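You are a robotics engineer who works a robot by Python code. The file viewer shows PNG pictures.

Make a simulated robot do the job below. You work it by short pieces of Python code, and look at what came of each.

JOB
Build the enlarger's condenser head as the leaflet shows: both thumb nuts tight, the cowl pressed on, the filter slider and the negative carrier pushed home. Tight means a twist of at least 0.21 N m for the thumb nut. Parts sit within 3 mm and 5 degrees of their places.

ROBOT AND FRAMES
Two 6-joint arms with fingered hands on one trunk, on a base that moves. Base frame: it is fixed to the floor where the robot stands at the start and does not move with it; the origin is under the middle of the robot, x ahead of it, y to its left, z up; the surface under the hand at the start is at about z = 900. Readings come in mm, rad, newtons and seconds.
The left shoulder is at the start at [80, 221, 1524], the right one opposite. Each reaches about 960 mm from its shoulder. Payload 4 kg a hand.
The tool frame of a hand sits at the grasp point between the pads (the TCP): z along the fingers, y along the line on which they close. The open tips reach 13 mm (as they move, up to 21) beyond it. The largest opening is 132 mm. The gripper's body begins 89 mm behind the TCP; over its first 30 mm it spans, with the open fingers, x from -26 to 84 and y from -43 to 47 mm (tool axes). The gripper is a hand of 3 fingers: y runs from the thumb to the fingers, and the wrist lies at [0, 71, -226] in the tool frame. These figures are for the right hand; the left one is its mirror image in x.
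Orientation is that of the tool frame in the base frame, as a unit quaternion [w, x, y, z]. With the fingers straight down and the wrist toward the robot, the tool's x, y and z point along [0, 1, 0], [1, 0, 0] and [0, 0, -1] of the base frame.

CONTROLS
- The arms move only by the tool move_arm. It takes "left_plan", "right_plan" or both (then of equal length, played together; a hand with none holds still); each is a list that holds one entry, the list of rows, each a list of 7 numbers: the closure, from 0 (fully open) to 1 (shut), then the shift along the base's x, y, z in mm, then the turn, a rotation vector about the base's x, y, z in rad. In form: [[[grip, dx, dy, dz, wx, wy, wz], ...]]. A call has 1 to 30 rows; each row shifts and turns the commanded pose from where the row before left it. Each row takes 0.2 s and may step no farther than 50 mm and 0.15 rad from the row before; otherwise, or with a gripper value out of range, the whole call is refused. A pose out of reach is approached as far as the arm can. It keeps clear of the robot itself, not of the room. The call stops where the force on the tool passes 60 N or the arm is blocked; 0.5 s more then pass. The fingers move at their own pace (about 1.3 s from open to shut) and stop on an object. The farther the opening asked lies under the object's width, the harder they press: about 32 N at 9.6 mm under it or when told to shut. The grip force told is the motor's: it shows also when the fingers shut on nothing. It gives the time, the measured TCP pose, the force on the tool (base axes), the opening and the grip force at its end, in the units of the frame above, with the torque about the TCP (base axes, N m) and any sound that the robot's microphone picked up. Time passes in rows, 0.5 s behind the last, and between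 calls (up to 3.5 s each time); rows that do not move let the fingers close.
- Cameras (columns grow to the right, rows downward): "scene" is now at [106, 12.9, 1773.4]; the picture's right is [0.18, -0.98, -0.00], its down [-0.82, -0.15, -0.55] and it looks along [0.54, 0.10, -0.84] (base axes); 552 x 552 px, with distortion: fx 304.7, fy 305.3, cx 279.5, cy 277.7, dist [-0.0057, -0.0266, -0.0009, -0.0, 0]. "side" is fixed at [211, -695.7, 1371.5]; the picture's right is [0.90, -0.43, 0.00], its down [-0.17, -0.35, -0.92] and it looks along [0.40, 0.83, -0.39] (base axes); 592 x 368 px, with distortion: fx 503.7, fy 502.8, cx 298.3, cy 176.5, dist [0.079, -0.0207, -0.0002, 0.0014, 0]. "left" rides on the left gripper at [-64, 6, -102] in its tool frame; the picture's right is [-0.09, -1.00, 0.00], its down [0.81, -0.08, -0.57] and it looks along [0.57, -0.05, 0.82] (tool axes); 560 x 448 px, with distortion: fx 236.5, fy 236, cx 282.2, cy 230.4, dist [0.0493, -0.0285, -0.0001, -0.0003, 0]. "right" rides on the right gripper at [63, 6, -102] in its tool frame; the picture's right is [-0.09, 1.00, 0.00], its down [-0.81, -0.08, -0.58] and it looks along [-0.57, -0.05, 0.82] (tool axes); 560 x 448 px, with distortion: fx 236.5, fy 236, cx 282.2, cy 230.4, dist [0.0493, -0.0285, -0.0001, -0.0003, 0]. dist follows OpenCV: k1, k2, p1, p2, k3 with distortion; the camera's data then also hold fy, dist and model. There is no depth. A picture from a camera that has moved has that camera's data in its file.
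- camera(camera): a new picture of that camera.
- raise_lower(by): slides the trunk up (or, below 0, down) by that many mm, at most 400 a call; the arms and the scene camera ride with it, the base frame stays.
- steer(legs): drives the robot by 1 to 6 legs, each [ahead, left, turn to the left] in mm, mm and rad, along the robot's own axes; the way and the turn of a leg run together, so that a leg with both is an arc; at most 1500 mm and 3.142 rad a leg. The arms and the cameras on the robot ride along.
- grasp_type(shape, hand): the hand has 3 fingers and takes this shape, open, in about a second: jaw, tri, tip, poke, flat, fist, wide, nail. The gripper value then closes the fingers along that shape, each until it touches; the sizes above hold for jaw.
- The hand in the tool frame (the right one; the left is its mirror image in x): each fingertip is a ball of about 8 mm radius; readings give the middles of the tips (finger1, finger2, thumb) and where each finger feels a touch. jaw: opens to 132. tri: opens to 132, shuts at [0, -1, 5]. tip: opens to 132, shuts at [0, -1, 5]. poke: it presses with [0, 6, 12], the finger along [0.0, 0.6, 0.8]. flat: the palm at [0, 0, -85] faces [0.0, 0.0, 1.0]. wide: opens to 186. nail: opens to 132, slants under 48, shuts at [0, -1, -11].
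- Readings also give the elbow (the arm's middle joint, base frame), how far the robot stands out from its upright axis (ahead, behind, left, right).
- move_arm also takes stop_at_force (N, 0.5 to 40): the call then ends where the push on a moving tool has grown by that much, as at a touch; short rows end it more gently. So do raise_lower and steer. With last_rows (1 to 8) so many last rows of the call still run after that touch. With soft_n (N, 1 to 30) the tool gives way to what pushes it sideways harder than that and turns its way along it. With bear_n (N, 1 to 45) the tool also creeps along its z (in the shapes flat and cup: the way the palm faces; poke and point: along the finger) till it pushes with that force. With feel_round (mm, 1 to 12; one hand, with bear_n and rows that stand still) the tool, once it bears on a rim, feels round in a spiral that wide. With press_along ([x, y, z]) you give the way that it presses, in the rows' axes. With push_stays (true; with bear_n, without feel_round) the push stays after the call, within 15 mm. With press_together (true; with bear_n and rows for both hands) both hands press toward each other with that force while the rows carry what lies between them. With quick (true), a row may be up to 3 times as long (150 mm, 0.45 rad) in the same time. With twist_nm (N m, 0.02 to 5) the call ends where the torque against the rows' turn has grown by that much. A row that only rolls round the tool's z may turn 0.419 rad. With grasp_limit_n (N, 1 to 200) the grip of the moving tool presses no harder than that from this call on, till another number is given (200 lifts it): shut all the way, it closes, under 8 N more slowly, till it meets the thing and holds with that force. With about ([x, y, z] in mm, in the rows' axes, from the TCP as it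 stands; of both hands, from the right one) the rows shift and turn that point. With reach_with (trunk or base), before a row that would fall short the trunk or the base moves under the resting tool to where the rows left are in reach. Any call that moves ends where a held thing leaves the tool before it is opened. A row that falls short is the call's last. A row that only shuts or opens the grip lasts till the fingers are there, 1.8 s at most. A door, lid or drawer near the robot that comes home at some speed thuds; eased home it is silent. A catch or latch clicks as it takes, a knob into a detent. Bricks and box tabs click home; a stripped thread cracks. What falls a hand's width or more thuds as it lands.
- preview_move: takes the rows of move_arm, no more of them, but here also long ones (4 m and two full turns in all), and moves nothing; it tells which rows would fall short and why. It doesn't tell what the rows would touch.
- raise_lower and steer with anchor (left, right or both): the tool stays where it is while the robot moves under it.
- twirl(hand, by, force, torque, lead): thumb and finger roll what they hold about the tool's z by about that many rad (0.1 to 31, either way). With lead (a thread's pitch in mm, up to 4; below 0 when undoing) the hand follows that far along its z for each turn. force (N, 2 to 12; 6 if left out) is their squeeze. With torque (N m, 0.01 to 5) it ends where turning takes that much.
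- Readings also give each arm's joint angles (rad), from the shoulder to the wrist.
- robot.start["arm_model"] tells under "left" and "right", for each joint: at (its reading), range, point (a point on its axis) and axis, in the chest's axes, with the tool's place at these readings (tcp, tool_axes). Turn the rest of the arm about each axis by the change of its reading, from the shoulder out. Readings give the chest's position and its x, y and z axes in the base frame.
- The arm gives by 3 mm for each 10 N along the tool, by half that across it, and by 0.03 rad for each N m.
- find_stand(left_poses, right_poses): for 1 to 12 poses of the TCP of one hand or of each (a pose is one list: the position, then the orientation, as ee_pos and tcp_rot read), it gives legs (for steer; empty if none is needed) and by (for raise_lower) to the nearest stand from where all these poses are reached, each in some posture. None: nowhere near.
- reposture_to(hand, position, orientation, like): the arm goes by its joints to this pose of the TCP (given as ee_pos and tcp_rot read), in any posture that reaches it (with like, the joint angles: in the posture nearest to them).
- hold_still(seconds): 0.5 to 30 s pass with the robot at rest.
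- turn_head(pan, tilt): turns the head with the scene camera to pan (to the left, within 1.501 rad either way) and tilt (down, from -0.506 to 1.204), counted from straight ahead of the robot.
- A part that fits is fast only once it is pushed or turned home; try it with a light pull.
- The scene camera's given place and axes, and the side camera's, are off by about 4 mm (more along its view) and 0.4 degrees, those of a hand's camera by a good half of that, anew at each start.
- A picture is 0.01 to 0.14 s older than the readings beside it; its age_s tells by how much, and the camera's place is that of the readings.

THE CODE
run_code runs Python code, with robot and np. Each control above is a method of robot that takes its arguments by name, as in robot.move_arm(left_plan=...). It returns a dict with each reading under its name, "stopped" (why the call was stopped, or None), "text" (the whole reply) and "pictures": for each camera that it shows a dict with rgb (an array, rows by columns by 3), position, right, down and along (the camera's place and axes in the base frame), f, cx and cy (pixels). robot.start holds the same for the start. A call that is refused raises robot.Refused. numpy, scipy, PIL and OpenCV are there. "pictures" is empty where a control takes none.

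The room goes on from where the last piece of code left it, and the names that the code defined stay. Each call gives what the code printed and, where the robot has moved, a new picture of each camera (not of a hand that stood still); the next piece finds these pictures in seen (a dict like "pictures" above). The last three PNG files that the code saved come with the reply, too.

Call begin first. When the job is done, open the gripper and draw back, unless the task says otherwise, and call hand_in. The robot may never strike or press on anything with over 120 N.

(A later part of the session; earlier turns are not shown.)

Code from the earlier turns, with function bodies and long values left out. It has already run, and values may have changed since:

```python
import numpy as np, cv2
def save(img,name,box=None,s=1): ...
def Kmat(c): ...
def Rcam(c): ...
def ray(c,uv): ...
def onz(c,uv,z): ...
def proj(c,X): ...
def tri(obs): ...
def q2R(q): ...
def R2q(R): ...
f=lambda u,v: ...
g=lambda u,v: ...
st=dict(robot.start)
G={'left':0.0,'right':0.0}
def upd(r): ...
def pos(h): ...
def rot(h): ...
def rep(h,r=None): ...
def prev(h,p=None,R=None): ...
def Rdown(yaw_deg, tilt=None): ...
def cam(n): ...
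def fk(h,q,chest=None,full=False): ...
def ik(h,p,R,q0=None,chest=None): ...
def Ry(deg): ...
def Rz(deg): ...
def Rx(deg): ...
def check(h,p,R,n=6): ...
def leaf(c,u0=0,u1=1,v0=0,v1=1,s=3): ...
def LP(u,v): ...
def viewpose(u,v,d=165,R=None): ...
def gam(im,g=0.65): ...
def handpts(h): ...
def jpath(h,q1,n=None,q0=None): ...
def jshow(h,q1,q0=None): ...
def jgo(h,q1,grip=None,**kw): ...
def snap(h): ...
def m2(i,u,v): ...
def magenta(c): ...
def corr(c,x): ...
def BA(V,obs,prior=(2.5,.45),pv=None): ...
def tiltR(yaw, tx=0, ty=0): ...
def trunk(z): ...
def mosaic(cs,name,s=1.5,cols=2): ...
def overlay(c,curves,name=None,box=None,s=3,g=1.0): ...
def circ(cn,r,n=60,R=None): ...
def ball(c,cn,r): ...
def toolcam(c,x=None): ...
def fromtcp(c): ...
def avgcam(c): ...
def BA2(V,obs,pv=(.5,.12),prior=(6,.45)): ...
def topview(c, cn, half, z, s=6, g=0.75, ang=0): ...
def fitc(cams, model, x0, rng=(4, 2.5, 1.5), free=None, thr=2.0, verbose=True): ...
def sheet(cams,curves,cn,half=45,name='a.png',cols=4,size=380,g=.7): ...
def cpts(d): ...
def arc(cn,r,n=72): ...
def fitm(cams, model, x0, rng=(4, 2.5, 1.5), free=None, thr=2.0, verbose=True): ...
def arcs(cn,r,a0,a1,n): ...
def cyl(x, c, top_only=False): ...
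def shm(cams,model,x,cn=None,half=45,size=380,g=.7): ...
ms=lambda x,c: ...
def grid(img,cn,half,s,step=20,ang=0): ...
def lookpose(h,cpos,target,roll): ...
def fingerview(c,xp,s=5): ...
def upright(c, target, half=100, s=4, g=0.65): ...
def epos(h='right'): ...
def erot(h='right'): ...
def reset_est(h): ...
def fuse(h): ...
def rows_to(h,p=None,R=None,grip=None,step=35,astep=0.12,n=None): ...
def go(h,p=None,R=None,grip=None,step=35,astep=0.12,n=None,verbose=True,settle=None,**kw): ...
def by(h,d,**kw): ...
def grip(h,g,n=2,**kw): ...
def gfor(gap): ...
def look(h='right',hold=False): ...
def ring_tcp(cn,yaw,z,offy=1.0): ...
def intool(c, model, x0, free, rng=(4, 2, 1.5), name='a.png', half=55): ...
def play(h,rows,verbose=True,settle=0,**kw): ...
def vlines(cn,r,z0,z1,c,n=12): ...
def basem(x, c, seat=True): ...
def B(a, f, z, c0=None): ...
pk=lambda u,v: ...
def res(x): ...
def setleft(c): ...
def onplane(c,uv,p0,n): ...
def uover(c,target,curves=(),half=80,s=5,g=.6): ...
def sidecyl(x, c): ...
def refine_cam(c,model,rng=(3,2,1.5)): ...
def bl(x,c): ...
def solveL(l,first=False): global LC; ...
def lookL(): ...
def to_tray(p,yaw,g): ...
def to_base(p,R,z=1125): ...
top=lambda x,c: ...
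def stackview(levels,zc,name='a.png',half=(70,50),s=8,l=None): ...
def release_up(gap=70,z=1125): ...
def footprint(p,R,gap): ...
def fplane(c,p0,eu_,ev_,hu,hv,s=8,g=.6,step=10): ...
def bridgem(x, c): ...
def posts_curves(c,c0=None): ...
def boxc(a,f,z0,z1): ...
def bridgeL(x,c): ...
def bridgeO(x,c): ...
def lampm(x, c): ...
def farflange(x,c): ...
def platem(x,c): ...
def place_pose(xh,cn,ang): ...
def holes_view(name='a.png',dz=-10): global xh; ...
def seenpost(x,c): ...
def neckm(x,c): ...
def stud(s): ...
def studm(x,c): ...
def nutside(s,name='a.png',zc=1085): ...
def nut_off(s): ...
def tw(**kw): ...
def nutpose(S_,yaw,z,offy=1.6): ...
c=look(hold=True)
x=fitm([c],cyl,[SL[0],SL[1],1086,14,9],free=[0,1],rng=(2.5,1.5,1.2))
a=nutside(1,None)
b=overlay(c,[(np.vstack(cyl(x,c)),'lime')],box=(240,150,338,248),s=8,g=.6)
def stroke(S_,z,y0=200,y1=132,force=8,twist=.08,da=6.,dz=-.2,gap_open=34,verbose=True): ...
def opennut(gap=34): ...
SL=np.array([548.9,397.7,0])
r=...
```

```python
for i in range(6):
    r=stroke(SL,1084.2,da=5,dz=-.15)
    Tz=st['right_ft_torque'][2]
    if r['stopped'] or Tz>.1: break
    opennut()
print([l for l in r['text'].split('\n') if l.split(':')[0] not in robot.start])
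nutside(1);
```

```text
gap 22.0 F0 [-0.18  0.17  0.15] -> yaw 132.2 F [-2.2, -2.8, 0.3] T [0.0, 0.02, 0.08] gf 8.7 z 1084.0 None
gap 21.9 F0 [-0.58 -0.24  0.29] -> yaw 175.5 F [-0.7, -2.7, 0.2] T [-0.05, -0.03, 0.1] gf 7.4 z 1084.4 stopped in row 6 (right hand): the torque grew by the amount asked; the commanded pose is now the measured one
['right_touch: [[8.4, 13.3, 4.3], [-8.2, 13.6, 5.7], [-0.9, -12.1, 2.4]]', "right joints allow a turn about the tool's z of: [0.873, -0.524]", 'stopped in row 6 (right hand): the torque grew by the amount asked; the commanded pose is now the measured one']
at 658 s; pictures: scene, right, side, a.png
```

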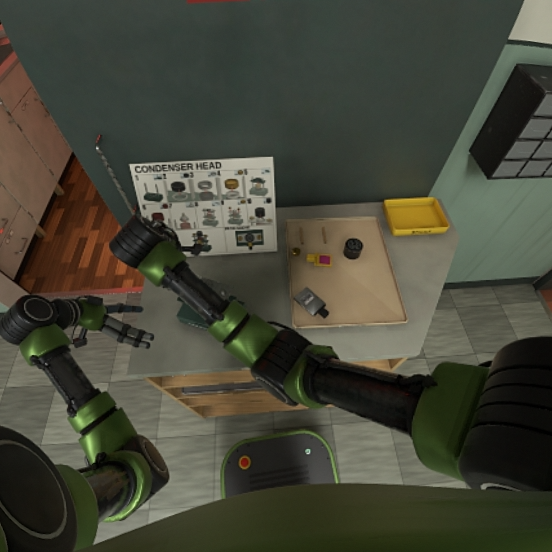

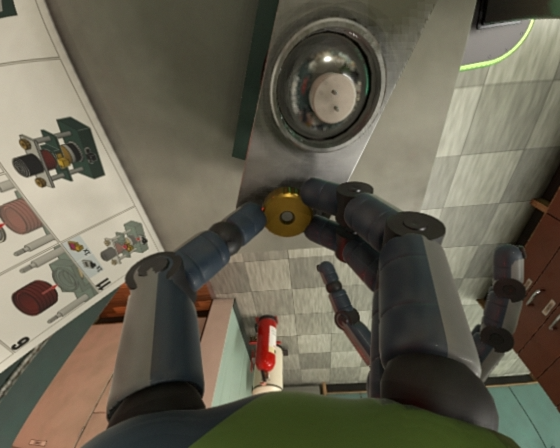

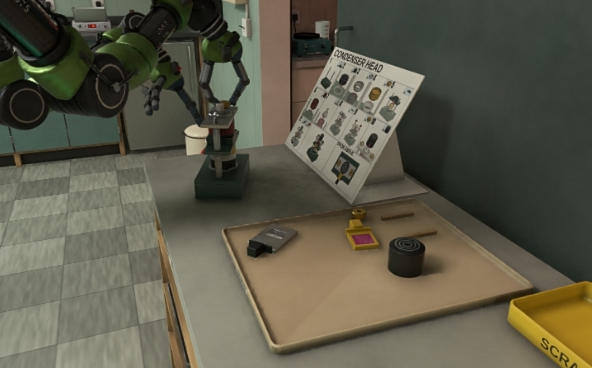

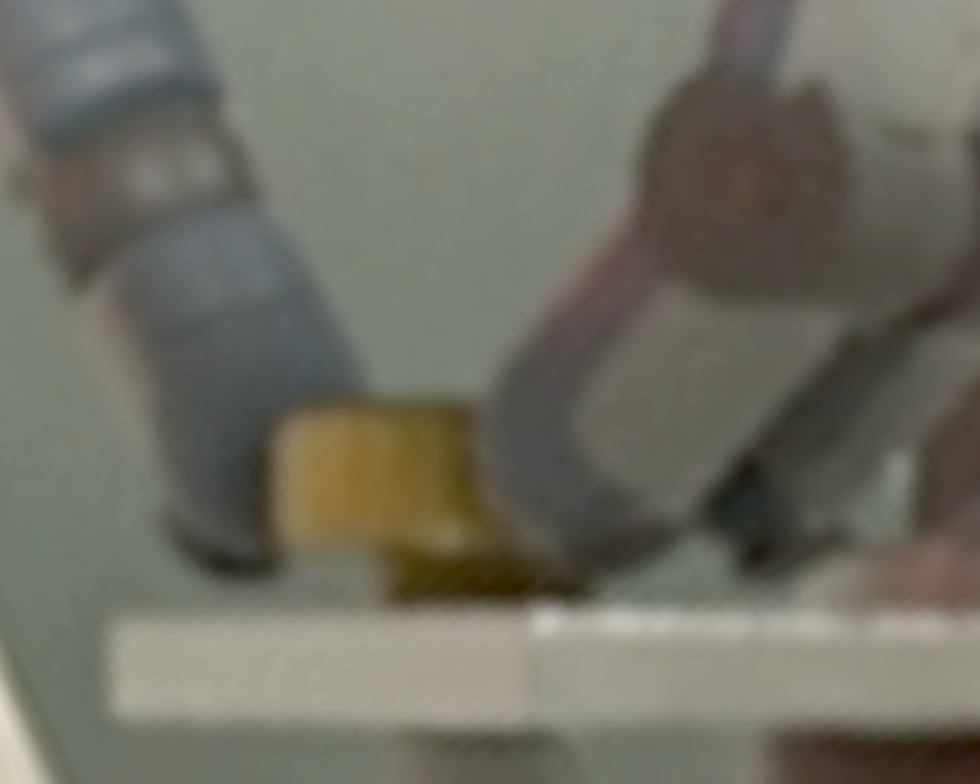

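```python
def meanT(n=3):
    T=[];F=[]
    for i in range(n):
        r=upd(robot.hold_still(seconds=.5));T.append(r['right_ft_torque']);F.append(r['right_mean force'])
    return np.mean(T,0),np.mean(F,0)
def tighten(S_,z,y0=195,force=26,target=.30,da=3,nmax=18,regrip=True):
    if regrip:
        opennut();go('right',*nutpose(S_,y0,z),grip=gfor(34),verbose=False,settle=1)
        global Tb
        Tb,_=meanT(4);print('free torque',Tb)
        grip('right',gfor(4),n=3,grasp_limit_n=force)
    y=y0
    for i in range(nmax):
        d=nutpose(S_,y-da,z)[0]-nutpose(S_,y,z)[0];y-=da
        r=play('right',[[G['right'],float(d[0]),float(d[1]),0,0,0,float(-np.radians(da))]],verbose=False)
        T,F=meanT(3)
        off_=erot()[:,1]*1.6;Tn=T[2]-(off_[0]*F[1]-off_[1]*F[0])/1000
        print(y,'Tz',round(Tn,3),'F',F,'gap',st['right_finger_gap'],'gf',st['right_grasp_force'])
        if Tn>=target or r['stopped']: break
    return y
c0_=look()
y=tighten(SL,1083.8,nmax=10)
nutside(1);
```

```text
free torque [-0.02 -0.    0.01]
right pos [ 550.   398.1 1082.5] z [ 0.  0. -1.] y [-0.97 -0.26 -0.  ] F [0.01, 0.31, 0.05] T [0.04, 0.1, -0.01] gap 20.1 gf 25.9 stop: None
192 Tz 0.071 F [ 0.27  2.64 -0.08] gap 20.1 gf 25.8
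189 Tz 0.124 F [0.49 2.76 0.08] gap 20.1 gf 26.2
186 Tz 0.108 F [ 0.52  3.13 -0.12] gap 20.1 gf 26.1
183 Tz 0.125 F [0.53 3.05 0.15] gap 20.1 gf 25.8
180 Tz 0.121 F [ 0.35  2.75 -0.11] gap 20.1 gf 25.9
177 Tz 0.151 F [ 0.52  2.44 -0.08] gap 20.1 gf 26.4
174 Tz 0.158 F [ 0.98  2.7  -0.  ] gap 20.1 gf 26.1
171 Tz 0.168 F [2.27 2.69 0.  ] gap 20.5 gf 26.4
168 Tz 0.171 F [ 1.21  4.67 -0.19] gap 20.5 gf 25.8
165 Tz 0.173 F [3.11 5.38 0.05] gap 20.5 gf 26.3
at 686 s; pictures: scene, right, side, a.png
```

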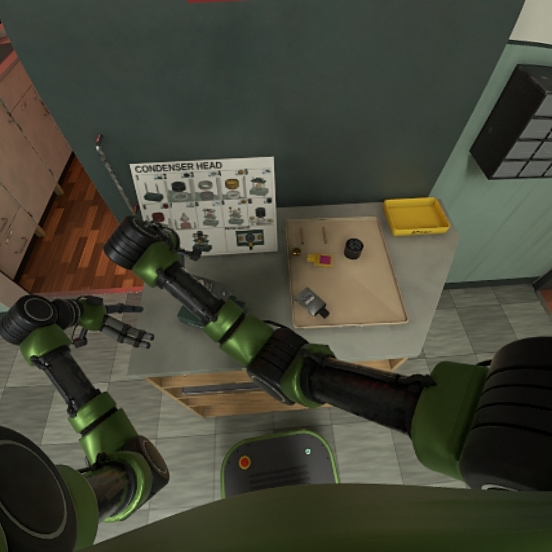

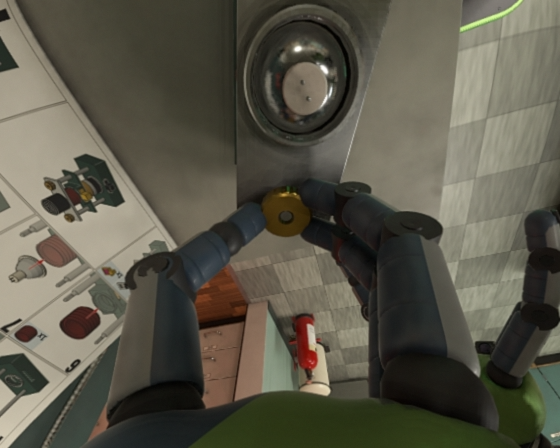

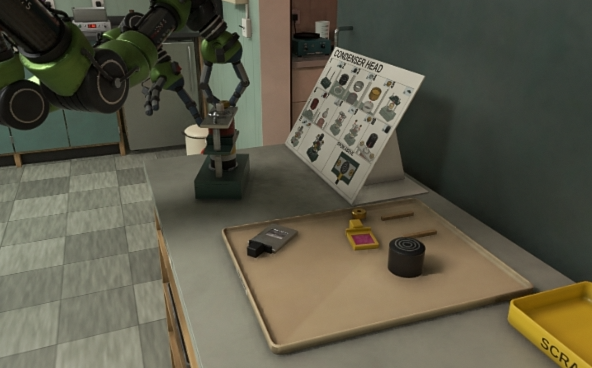

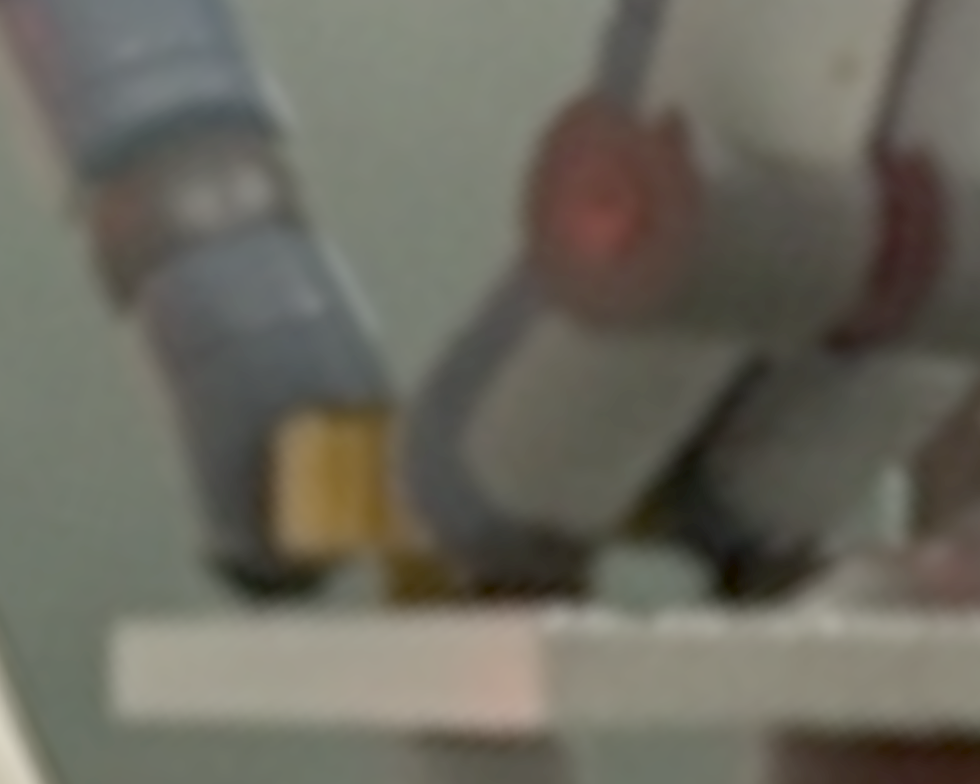

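```python
SL=np.array([549.2,398.0,0])
y=tighten(SL,1084.3,y0=200,nmax=14,da=4,target=.29)
nutside(1);
```

```text
free torque [0.01 0.01 0.01]
right pos [ 552.2  398.3 1084.5] z [-0.    0.01 -1.  ] y [-0.94 -0.34 -0.  ] F [0.38, 0.52, -0.03] T [0.0, 0.0, 0.05] gap 21.0 gf 26.0 stop: None
196 Tz 0.16 F [ 0.89  2.25 -0.18] gap 20.9 gf 25.5
192 Tz 0.193 F [1.76 2.54 0.05] gap 21.0 gf 25.8
188 Tz 0.201 F [ 0.24  2.5  -0.02] gap 20.9 gf 25.9
184 Tz 0.204 F [ 0.22  2.39 -0.29] gap 20.9 gf 26.2
180 Tz 0.237 F [ 0.01  2.15 -0.14] gap 20.9 gf 26.2
176 Tz 0.224 F [2.21 0.47 0.01] gap 20.2 gf 25.8
172 Tz 0.121 F [-1.25 -3.4   0.06] gap 20.2 gf 26.0
168 Tz 0.179 F [-1.36 -4.35  0.03] gap 19.8 gf 25.8
164 Tz 0.228 F [-1.94 -5.1   0.33] gap 19.8 gf 25.8
160 Tz 0.255 F [-4.18 -6.15  0.13] gap 20.2 gf 25.9
156 Tz 0.281 F [-4.84 -6.5  -0.05] gap 19.9 gf 25.9
152 Tz 0.285 F [-4.07 -6.36  0.04] gap 20.2 gf 26.2
148 Tz 0.328 F [-4.05 -6.47  0.05] gap 20.1 gf 26.3
at 723 s; pictures: scene, right, side, a.png
```

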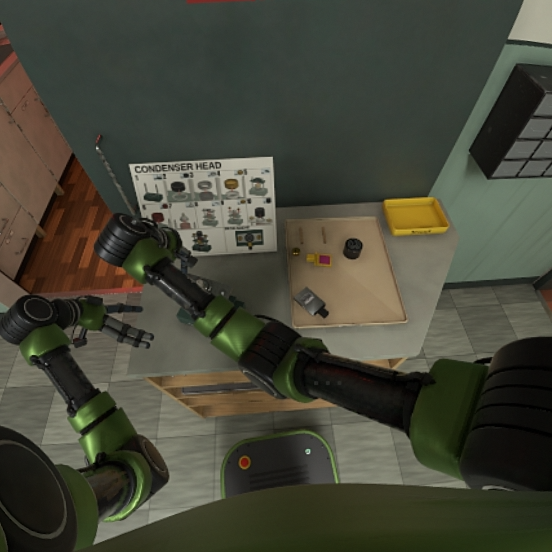

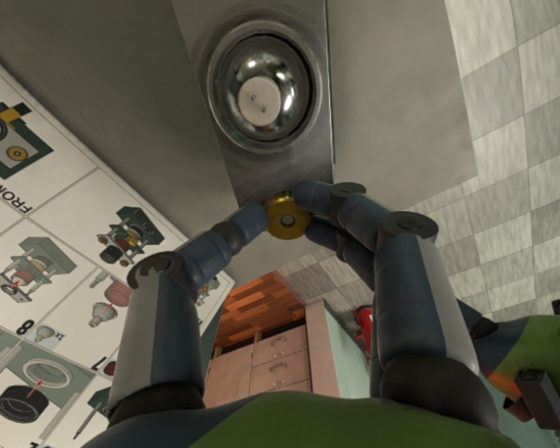

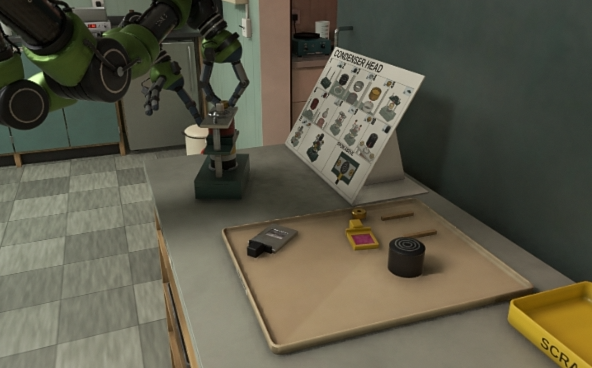

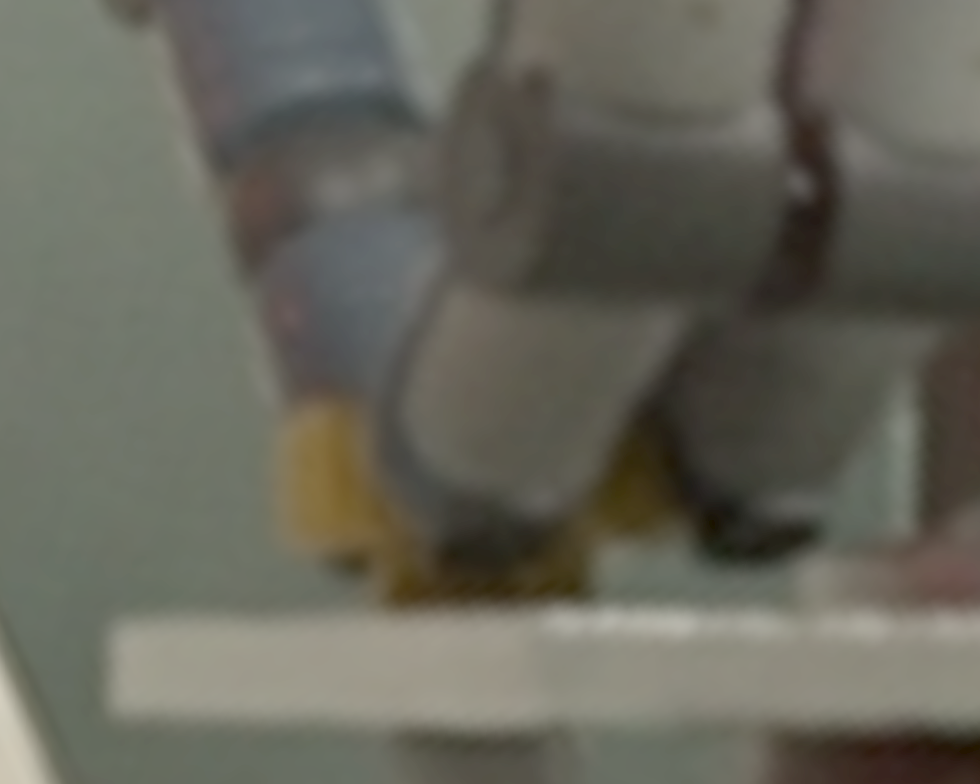

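```python
opennut(36);grip('right',gfor(38),verbose=False)
r=by('right',[0,0,25],step=5,stop_at_force=4)
a=nutside(1,None)
go('right',np.r_[epos()[:2],1140],Rdown(165),verbose=False,settle=0)
go('right',[540,200,1140],Rdown(165),verbose=False,settle=0)
go('right',[640,40,1080],Rdown(155),verbose=False,settle=0)
go('right',[690,45,1000],Rdown(150),verbose=False,settle=0)
p,R=ring_tcp((708.6,58.0),150,955,offy=2.0)
go('right',p,R,grip=gfor(37))
c=look(hold=True)
x=fitm([c],cyl,[708.6,58,922.2,14,9],free=[0,1],rng=(2.5,1.5,1.2))
p,R=ring_tcp(x[:2],150,922.5,offy=2.0)
i0=overlay(c,[(np.vstack(footprint(p,R,37)),'red'),(np.vstack(cyl(x,c)),'lime')],box=(190,100,386,296),s=4,g=.7)
save(np.hstack([a,i0]),'a.png')
```

```text
right pos [ 549.9  398.5 1111. ] z [ 0.01 -0.   -1.  ] y [-0.84  0.54 -0.01] F [-0.3, 0.1, -0.9] T [0.02, -0.01, 0.02] gap 37.0 gf 0.1 stop: None
right pos [712.1  56.9 955.3] z [-0.   -0.01 -1.  ] y [-0.87  0.5  -0.  ] F [0.38, 0.35, -0.77] T [-0.01, 0.01, -0.02] gap 36.1 gf 0.0 stop: None
fit [708.4   58.41 922.2   14.     9.  ] rms 0.25
at 737 s; pictures: scene, right, side, a.png
```

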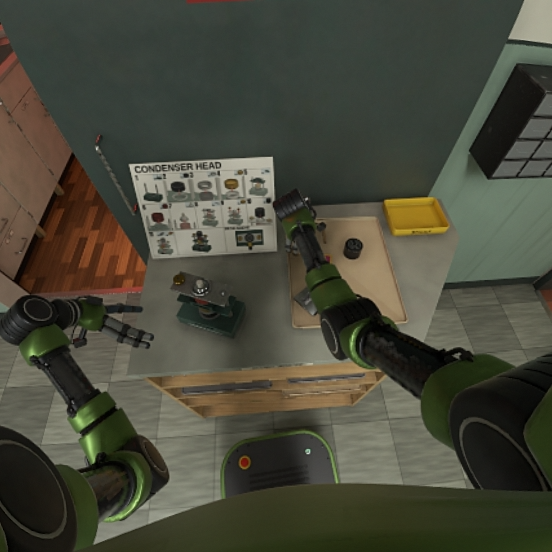

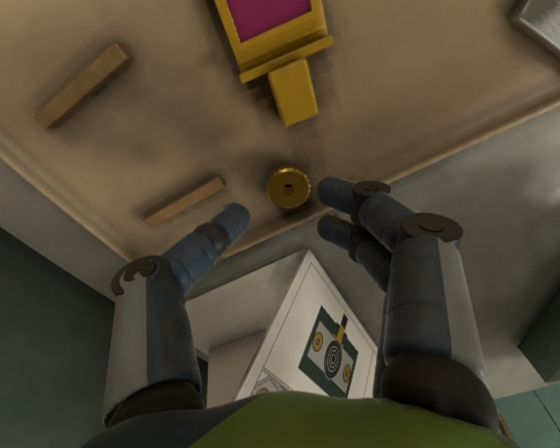

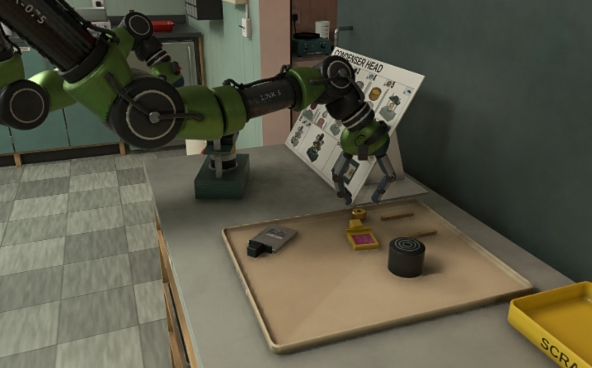

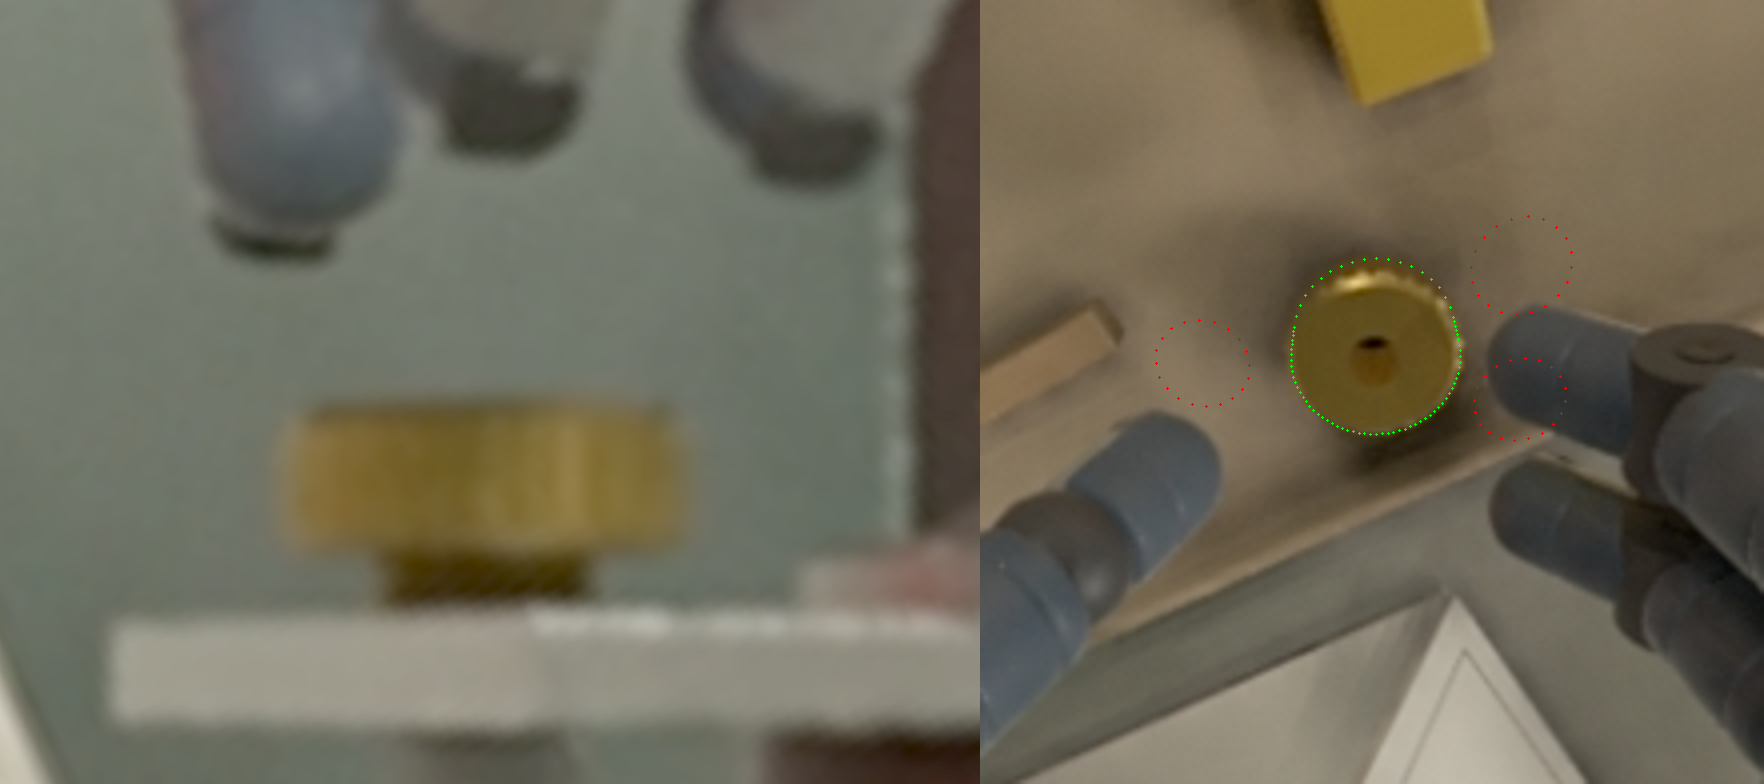

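```python
p,R=ring_tcp((708.5,58.3),172,950,offy=2.0)
go('right',p,R,grip=gfor(35))
c=look(hold=True)
x=fitm([c],cyl,[708.5,58.3,922.2,14,9],free=[0,1],rng=(2.5,1.5,1.2))
p,R=ring_tcp(x[:2],172,922.6,offy=2.0)
i0=overlay(c,[(np.vstack(footprint(p,R,35)),'red')],box=(200,120,375,295),s=4,g=.7)
r=go('right',p,R,step=2,stop_at_force=3)
c=look();x,ct,i1=intool(c,cyl,[0,-2,-1,14,9],[0,1,2],rng=(3,1.5,1.2),name=None,half=35)
mosaic([i0,i1],'a.png',1,2)
```

```text
right pos [711.3  58.4 949.3] z [ 0.  0. -1.] y [-0.99  0.14  0.  ] F [-0.01, 0.43, -0.28] T [0.03, 0.01, -0.04] gap 34.3 gf 0.2 stop: None
fit [708.72  57.67 922.2   14.     9.  ] rms 0.23
right pos [711.9  56.8 923. ] z [ 0.  0. -1.] y [-0.99  0.14 -0.  ] F [-0.1, 1.3, -1.4] T [0.0, 0.01, -0.01] gap 34.3 gf 0.1 stop: None
fit [-0.13 -2.65 -0.39 14.    9.  ] rms 0.29
at 742 s; pictures: scene, right, side, a.png
```

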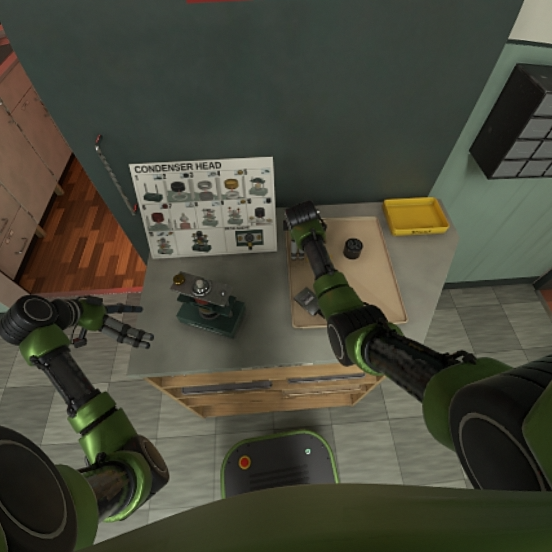

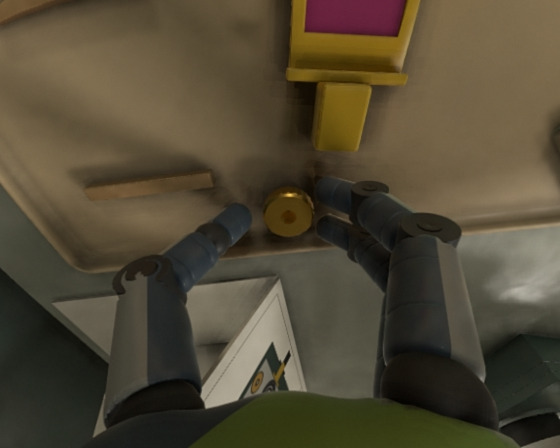

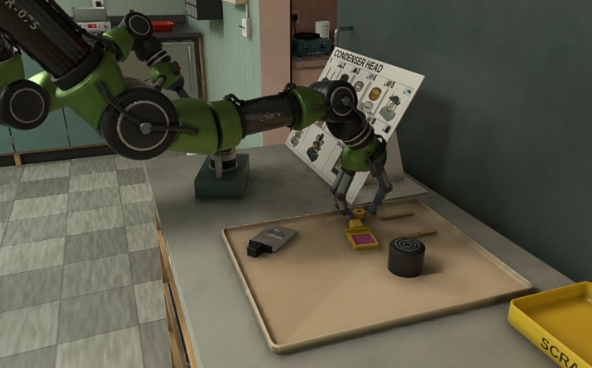

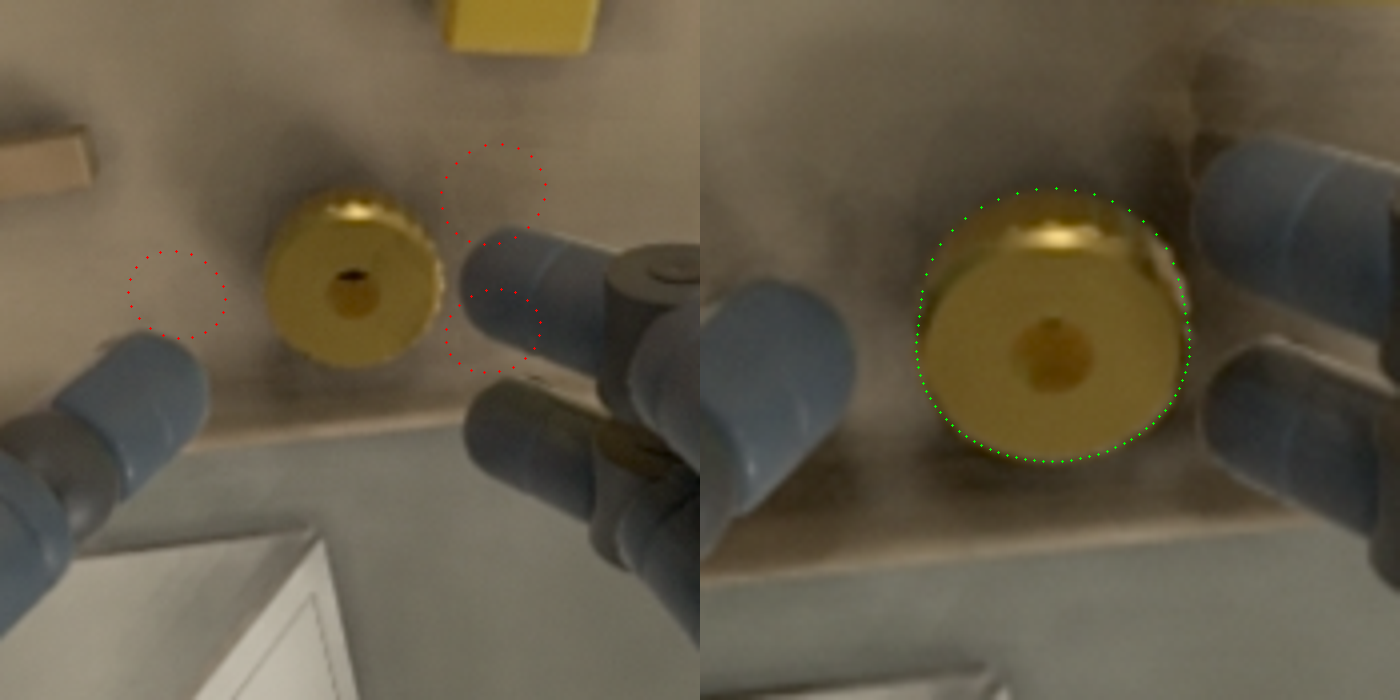

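```python
r=grip('right',gfor(10),n=5,grasp_limit_n=8);print(st['right_fingertips'],r.get('right_touch'))
by('right',[0,0,8],step=2,verbose=False);r=go('right',epos()+[-10,-5,45],Rdown(160),step=10);print(st['right_fingertips'],r.get('right_touch'))
c=look();xh,ct,i2=intool(c,cyl,[0,-1.6,0,14,9],[0,1,2],rng=(3,1.5,1.2),half=35,name='b.png')
assert 18<st['right_finger_gap']<25
R=Rdown(195);ih=np.array([xh[0],-xh[1],0])
p=stud(-1)+[0,0,1131]-R@ih
to_base(p,R,z=1140)
go('right',p,R)
c=look(hold=True)
xs=fitm([c],cyl,np.r_[stud(-1)[:2],1081.3,3.9,12],free=[0,1],rng=(2.5,1.5,1.2))
cn=epos()+erot()@ih
x=fitm([c],cyl,[cn[0],cn[1],cn[2],14,9],free=[0,1],rng=(2,1.5,1.2))
save(overlay(c,[(np.vstack(cyl(xs,c)),'red'),(np.vstack(cyl(x,c)),'lime')],box=(245,150,325,245),s=9,g=.6),'a.png');print(st['right_joint angles'])
```

```text
right pos [711.9  56.9 922.7] z [ 0.  0. -1.] y [-0.99  0.14 -0.  ] F [-0.19, 0.02, 0.27] T [-0.03, -0.02, 0.0] gap 23.3 gf 8.5 stop: None
[[11.7, 18.2, 4.7], [-11.8, 19.1, 5.8], [0.5, -18.8, 3.0]] [[7.9, 12.7, 5.2], [-9.3, 13.0, 4.8], [0.9, -10.7, 3.0]]
right pos [699.7  52.3 976.4] z [ 0.  0. -1.] y [-0.94  0.34 -0.  ] F [-0.23, -0.01, -0.18] T [-0.01, -0.01, 0.01] gap 23.3 gf 7.7 stop: None
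[[11.7, 18.2, 4.7], [-11.8, 19.1, 5.8], [0.5, -18.8, 3.0]] [[8.0, 12.3, 4.5], [-8.6, 13.8, 3.7], [0.3, -10.9, 2.6]]
fit [-1.93 -2.17 -2.64 14.    9.  ] rms 0.32
right pos [ 496.4  289.7 1140.7] z [-0. -0. -1.] y [-0.96 -0.26  0.  ] F [-0.2, 0.61, -0.42] T [0.01, -0.05, -0.01] gap 22.1 gf 8.1 stop: None
right pos [ 497.9  289.3 1131.5] z [-0.  0. -1.] y [-0.97 -0.26  0.  ] F [0.4, 0.08, -0.74] T [0.01, 0.0, -0.01] gap 22.1 gf 7.0 stop: None
fit [ 494.65  290.02 1081.3     3.9    12.  ] rms 0.24
fit [ 496.05  288.72 1131.15   14.      9.  ] rms 0.34
[-0.668, 0.375, 0.0, 1.974, -0.257, -1.686, -2.854]
at 754 s; pictures: scene, right, side, b.png, a.png
```

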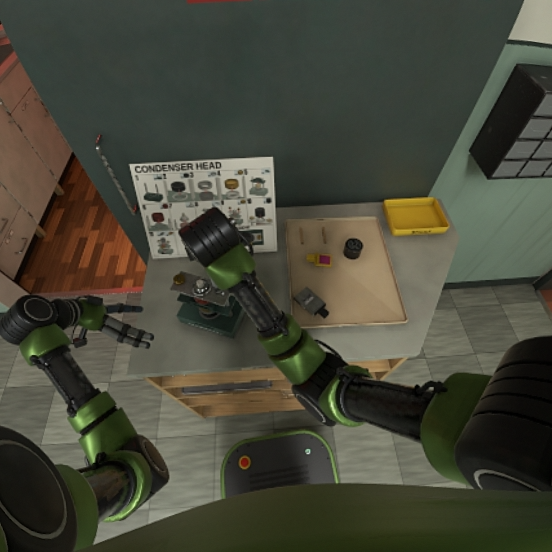

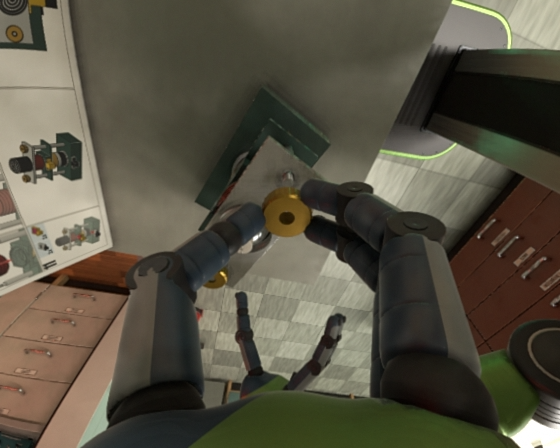

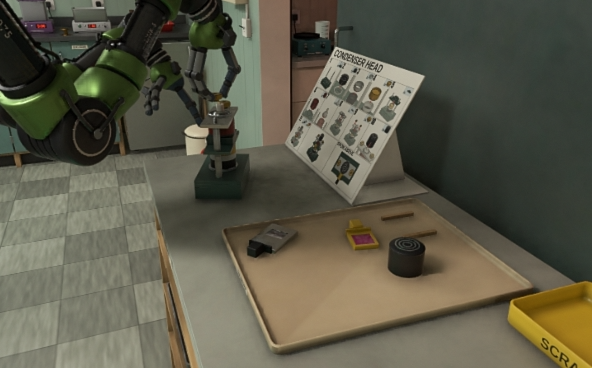

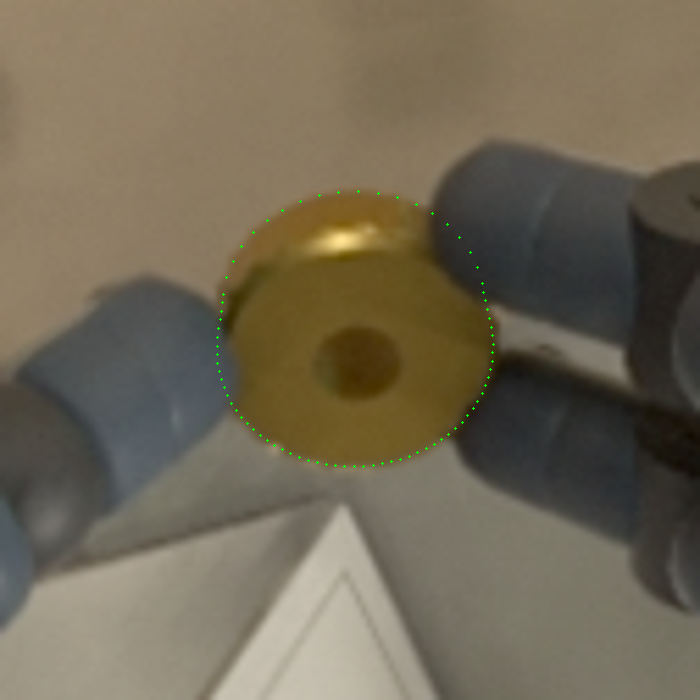

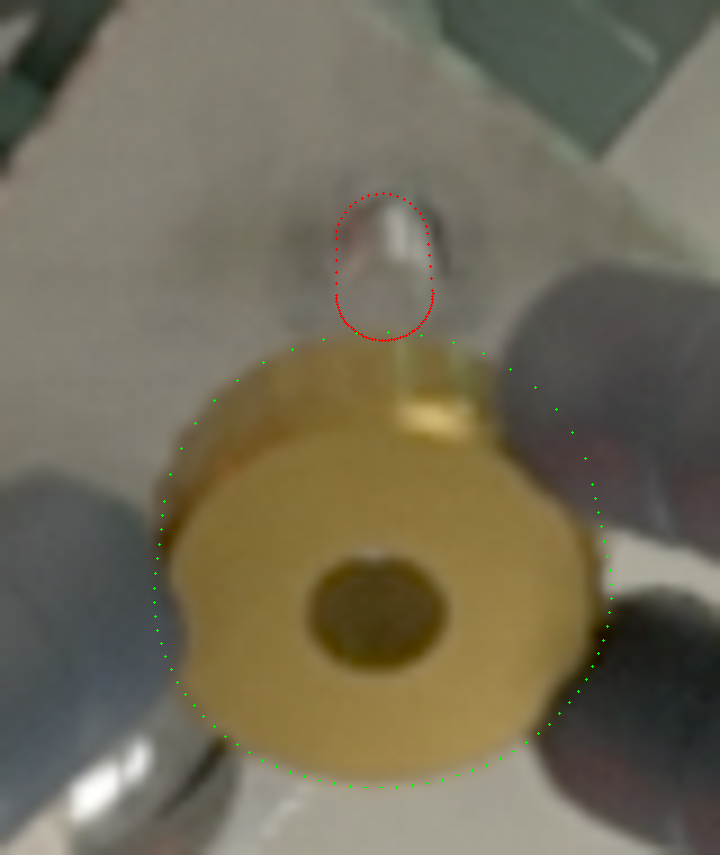

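```python
ih=np.array([-.5,2.0,0])
p=epos()+[-1.1,1.1,0];p[2]=1099
r=go('right',p,step=3,stop_at_force=2.5)
c=look(hold=True)
m=lambda x,c:[np.array(a) for a in [platem(x,c)[0],platem(x,c)[2][18:],platem(x,c)[5][18:]]]
xw=fitm([c],m,[522.3,344.0,1068.3,243.3,0,0,4.5],free=[0,1],rng=(2.5,1.5,1.2));hp=xw[:3]+Rz(xw[3])@[60,0,0]
cn=epos()+erot()@ih
x=fitm([c],cyl,[cn[0],cn[1],cn[2]-.5,14,9],free=[0,1],rng=(2,1.5,1.2));print('hole - nut',hp[:2]-x[:2])
a=nutside(-1,None);b=overlay(c,[(np.vstack(m(xw,c)),'red'),(np.vstack(cyl(x,c)),'lime')],box=(200,110,370,306),s=4,g=.6)
save(np.hstack([a,b]),'a.png')
```

```text
right pos [ 497.1  288.6 1100.5] z [-0. -0. -1.] y [-0.97 -0.26  0.  ] F [-0.2, 0.5, -1.0] T [0.0, 0.03, 0.03] gap 22.1 gf 7.7 stop: None
fit [ 523.04  345.53 1068.3   243.3     0.      0.      4.5 ] rms 0.24
fit [ 495.5   289.2  1098.93   14.      9.  ] rms 0.26
hole - nut [0.59 2.73]
at 757 s; pictures: scene, right, side, a.png
```

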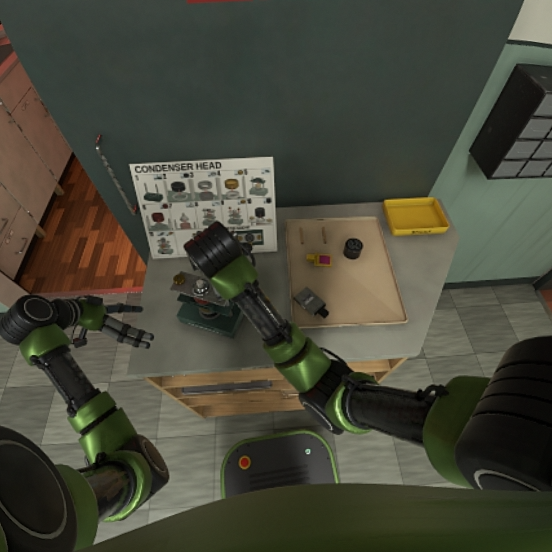

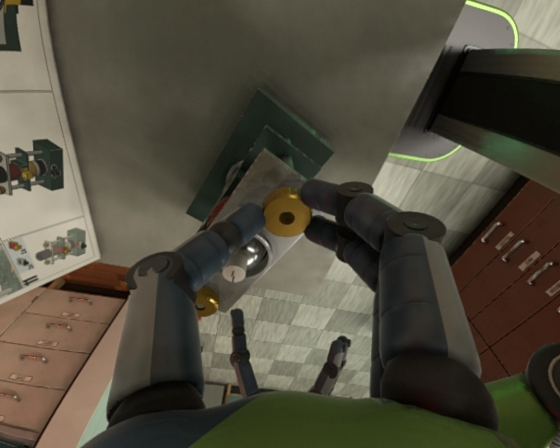

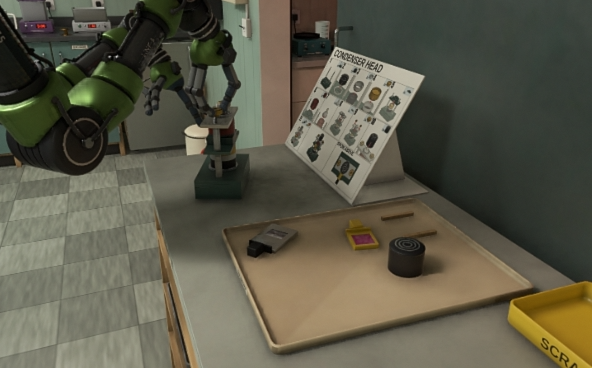

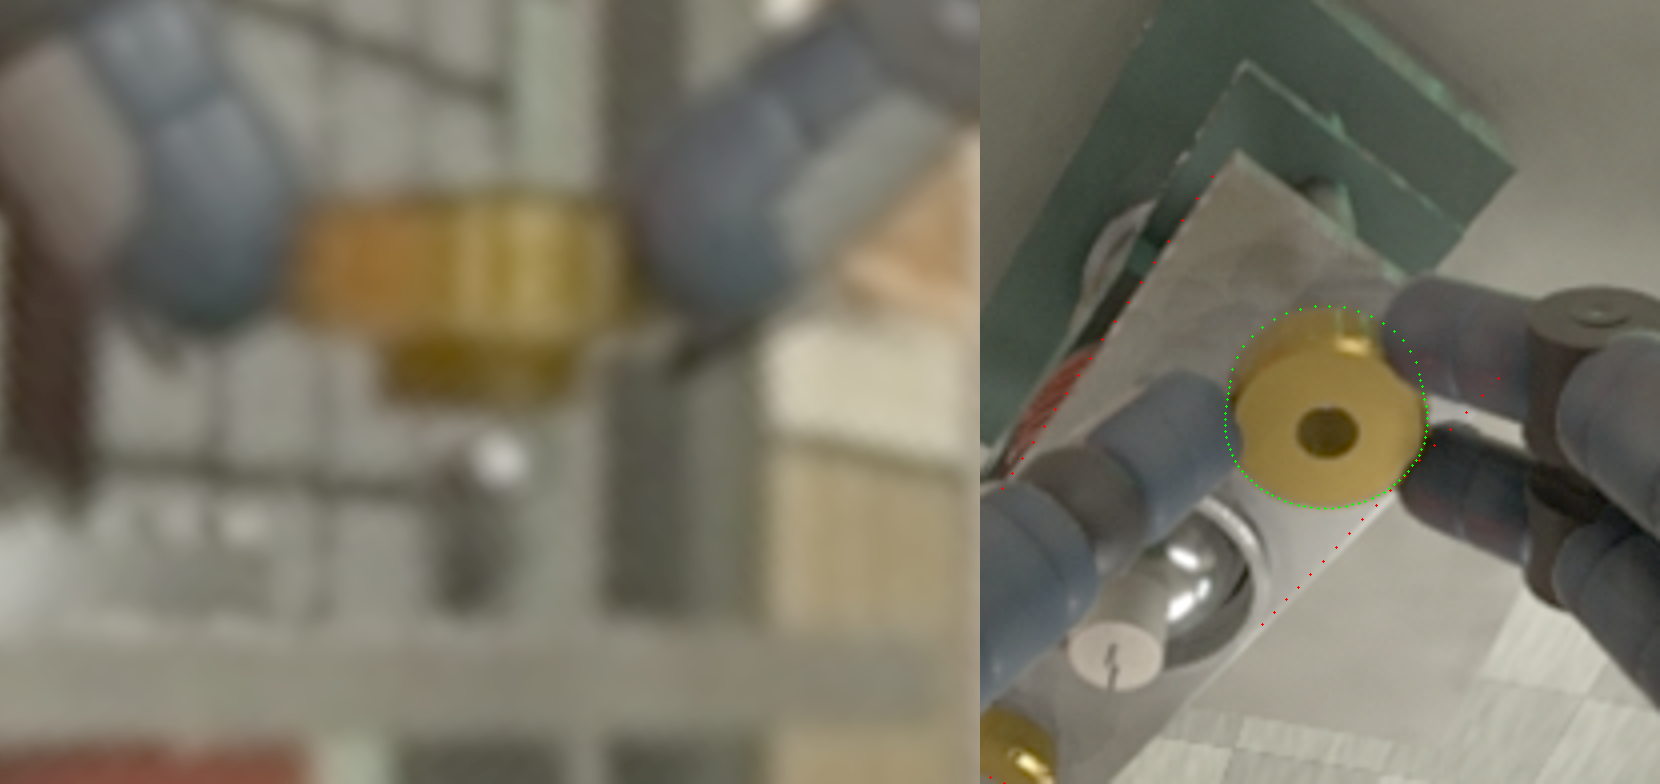

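```python
def m(x,c):
    o=platem(x,c);return [o[3],o[2][20:],o[5][10:26]]
xw=fitm([c],m,[522.3,344.0,1068.3,243.3,0,0,4.5],free=[0,1],rng=(2.5,1.5,1.2));hp=xw[:3]+Rz(xw[3])@[60,0,0]
print('hole - nut',hp[:2]-x[:2],hp)
overlay(c,[(np.vstack(m(xw,c)),'red'),(np.vstack(cyl(x,c)),'lime')],'a.png',box=(220,130,340,290),s=5,g=.6);
```

```text
fit [ 521.76  342.43 1068.3   243.3     0.      0.      4.5 ] rms 0.21
hole - nut [-0.7  -0.38] [ 494.8   288.83 1068.3 ]
at 757 s; pictures: a.png
```

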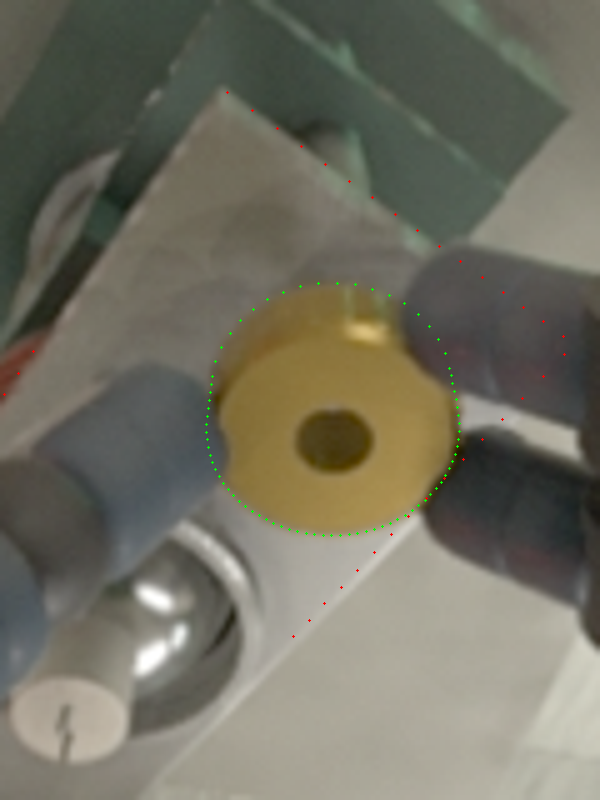

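```python
by('right',[-.4,-.1,0],verbose=False)
r=by('right',[0,0,-13.2],step=.6,stop_at_force=2.5)
r=play('right',[[G['right'],0,0,0,0,0,0]]*6,bear_n=3)
print(st['right_fingertips'])
nutside(-1);
```

```text
right pos [ 496.6  289.7 1089.6] z [-0. -0. -1.] y [-0.97 -0.26  0.  ] F [1.1, 1.6, -0.2] T [-0.02, 0.02, -0.04] gap 21.2 gf 8.4 stop: stopped in row 20 (right hand): the force on the tool changed by as much as was asked; the commanded pose now lies on the row's line, as far along as the tool got
right pos [ 496.3  289.7 1089.8] z [-0.  0. -1.] y [-0.97 -0.26  0.  ] F [1.01, 2.23, 1.72] T [0.0, 0.03, 0.0] gap 21.2 gf 7.9 stop: None
[[12.3, 16.7, 4.9], [-12.6, 18.1, 4.0], [0.8, -19.4, 4.1]]
at 763 s; pictures: scene, right, side, a.png
```

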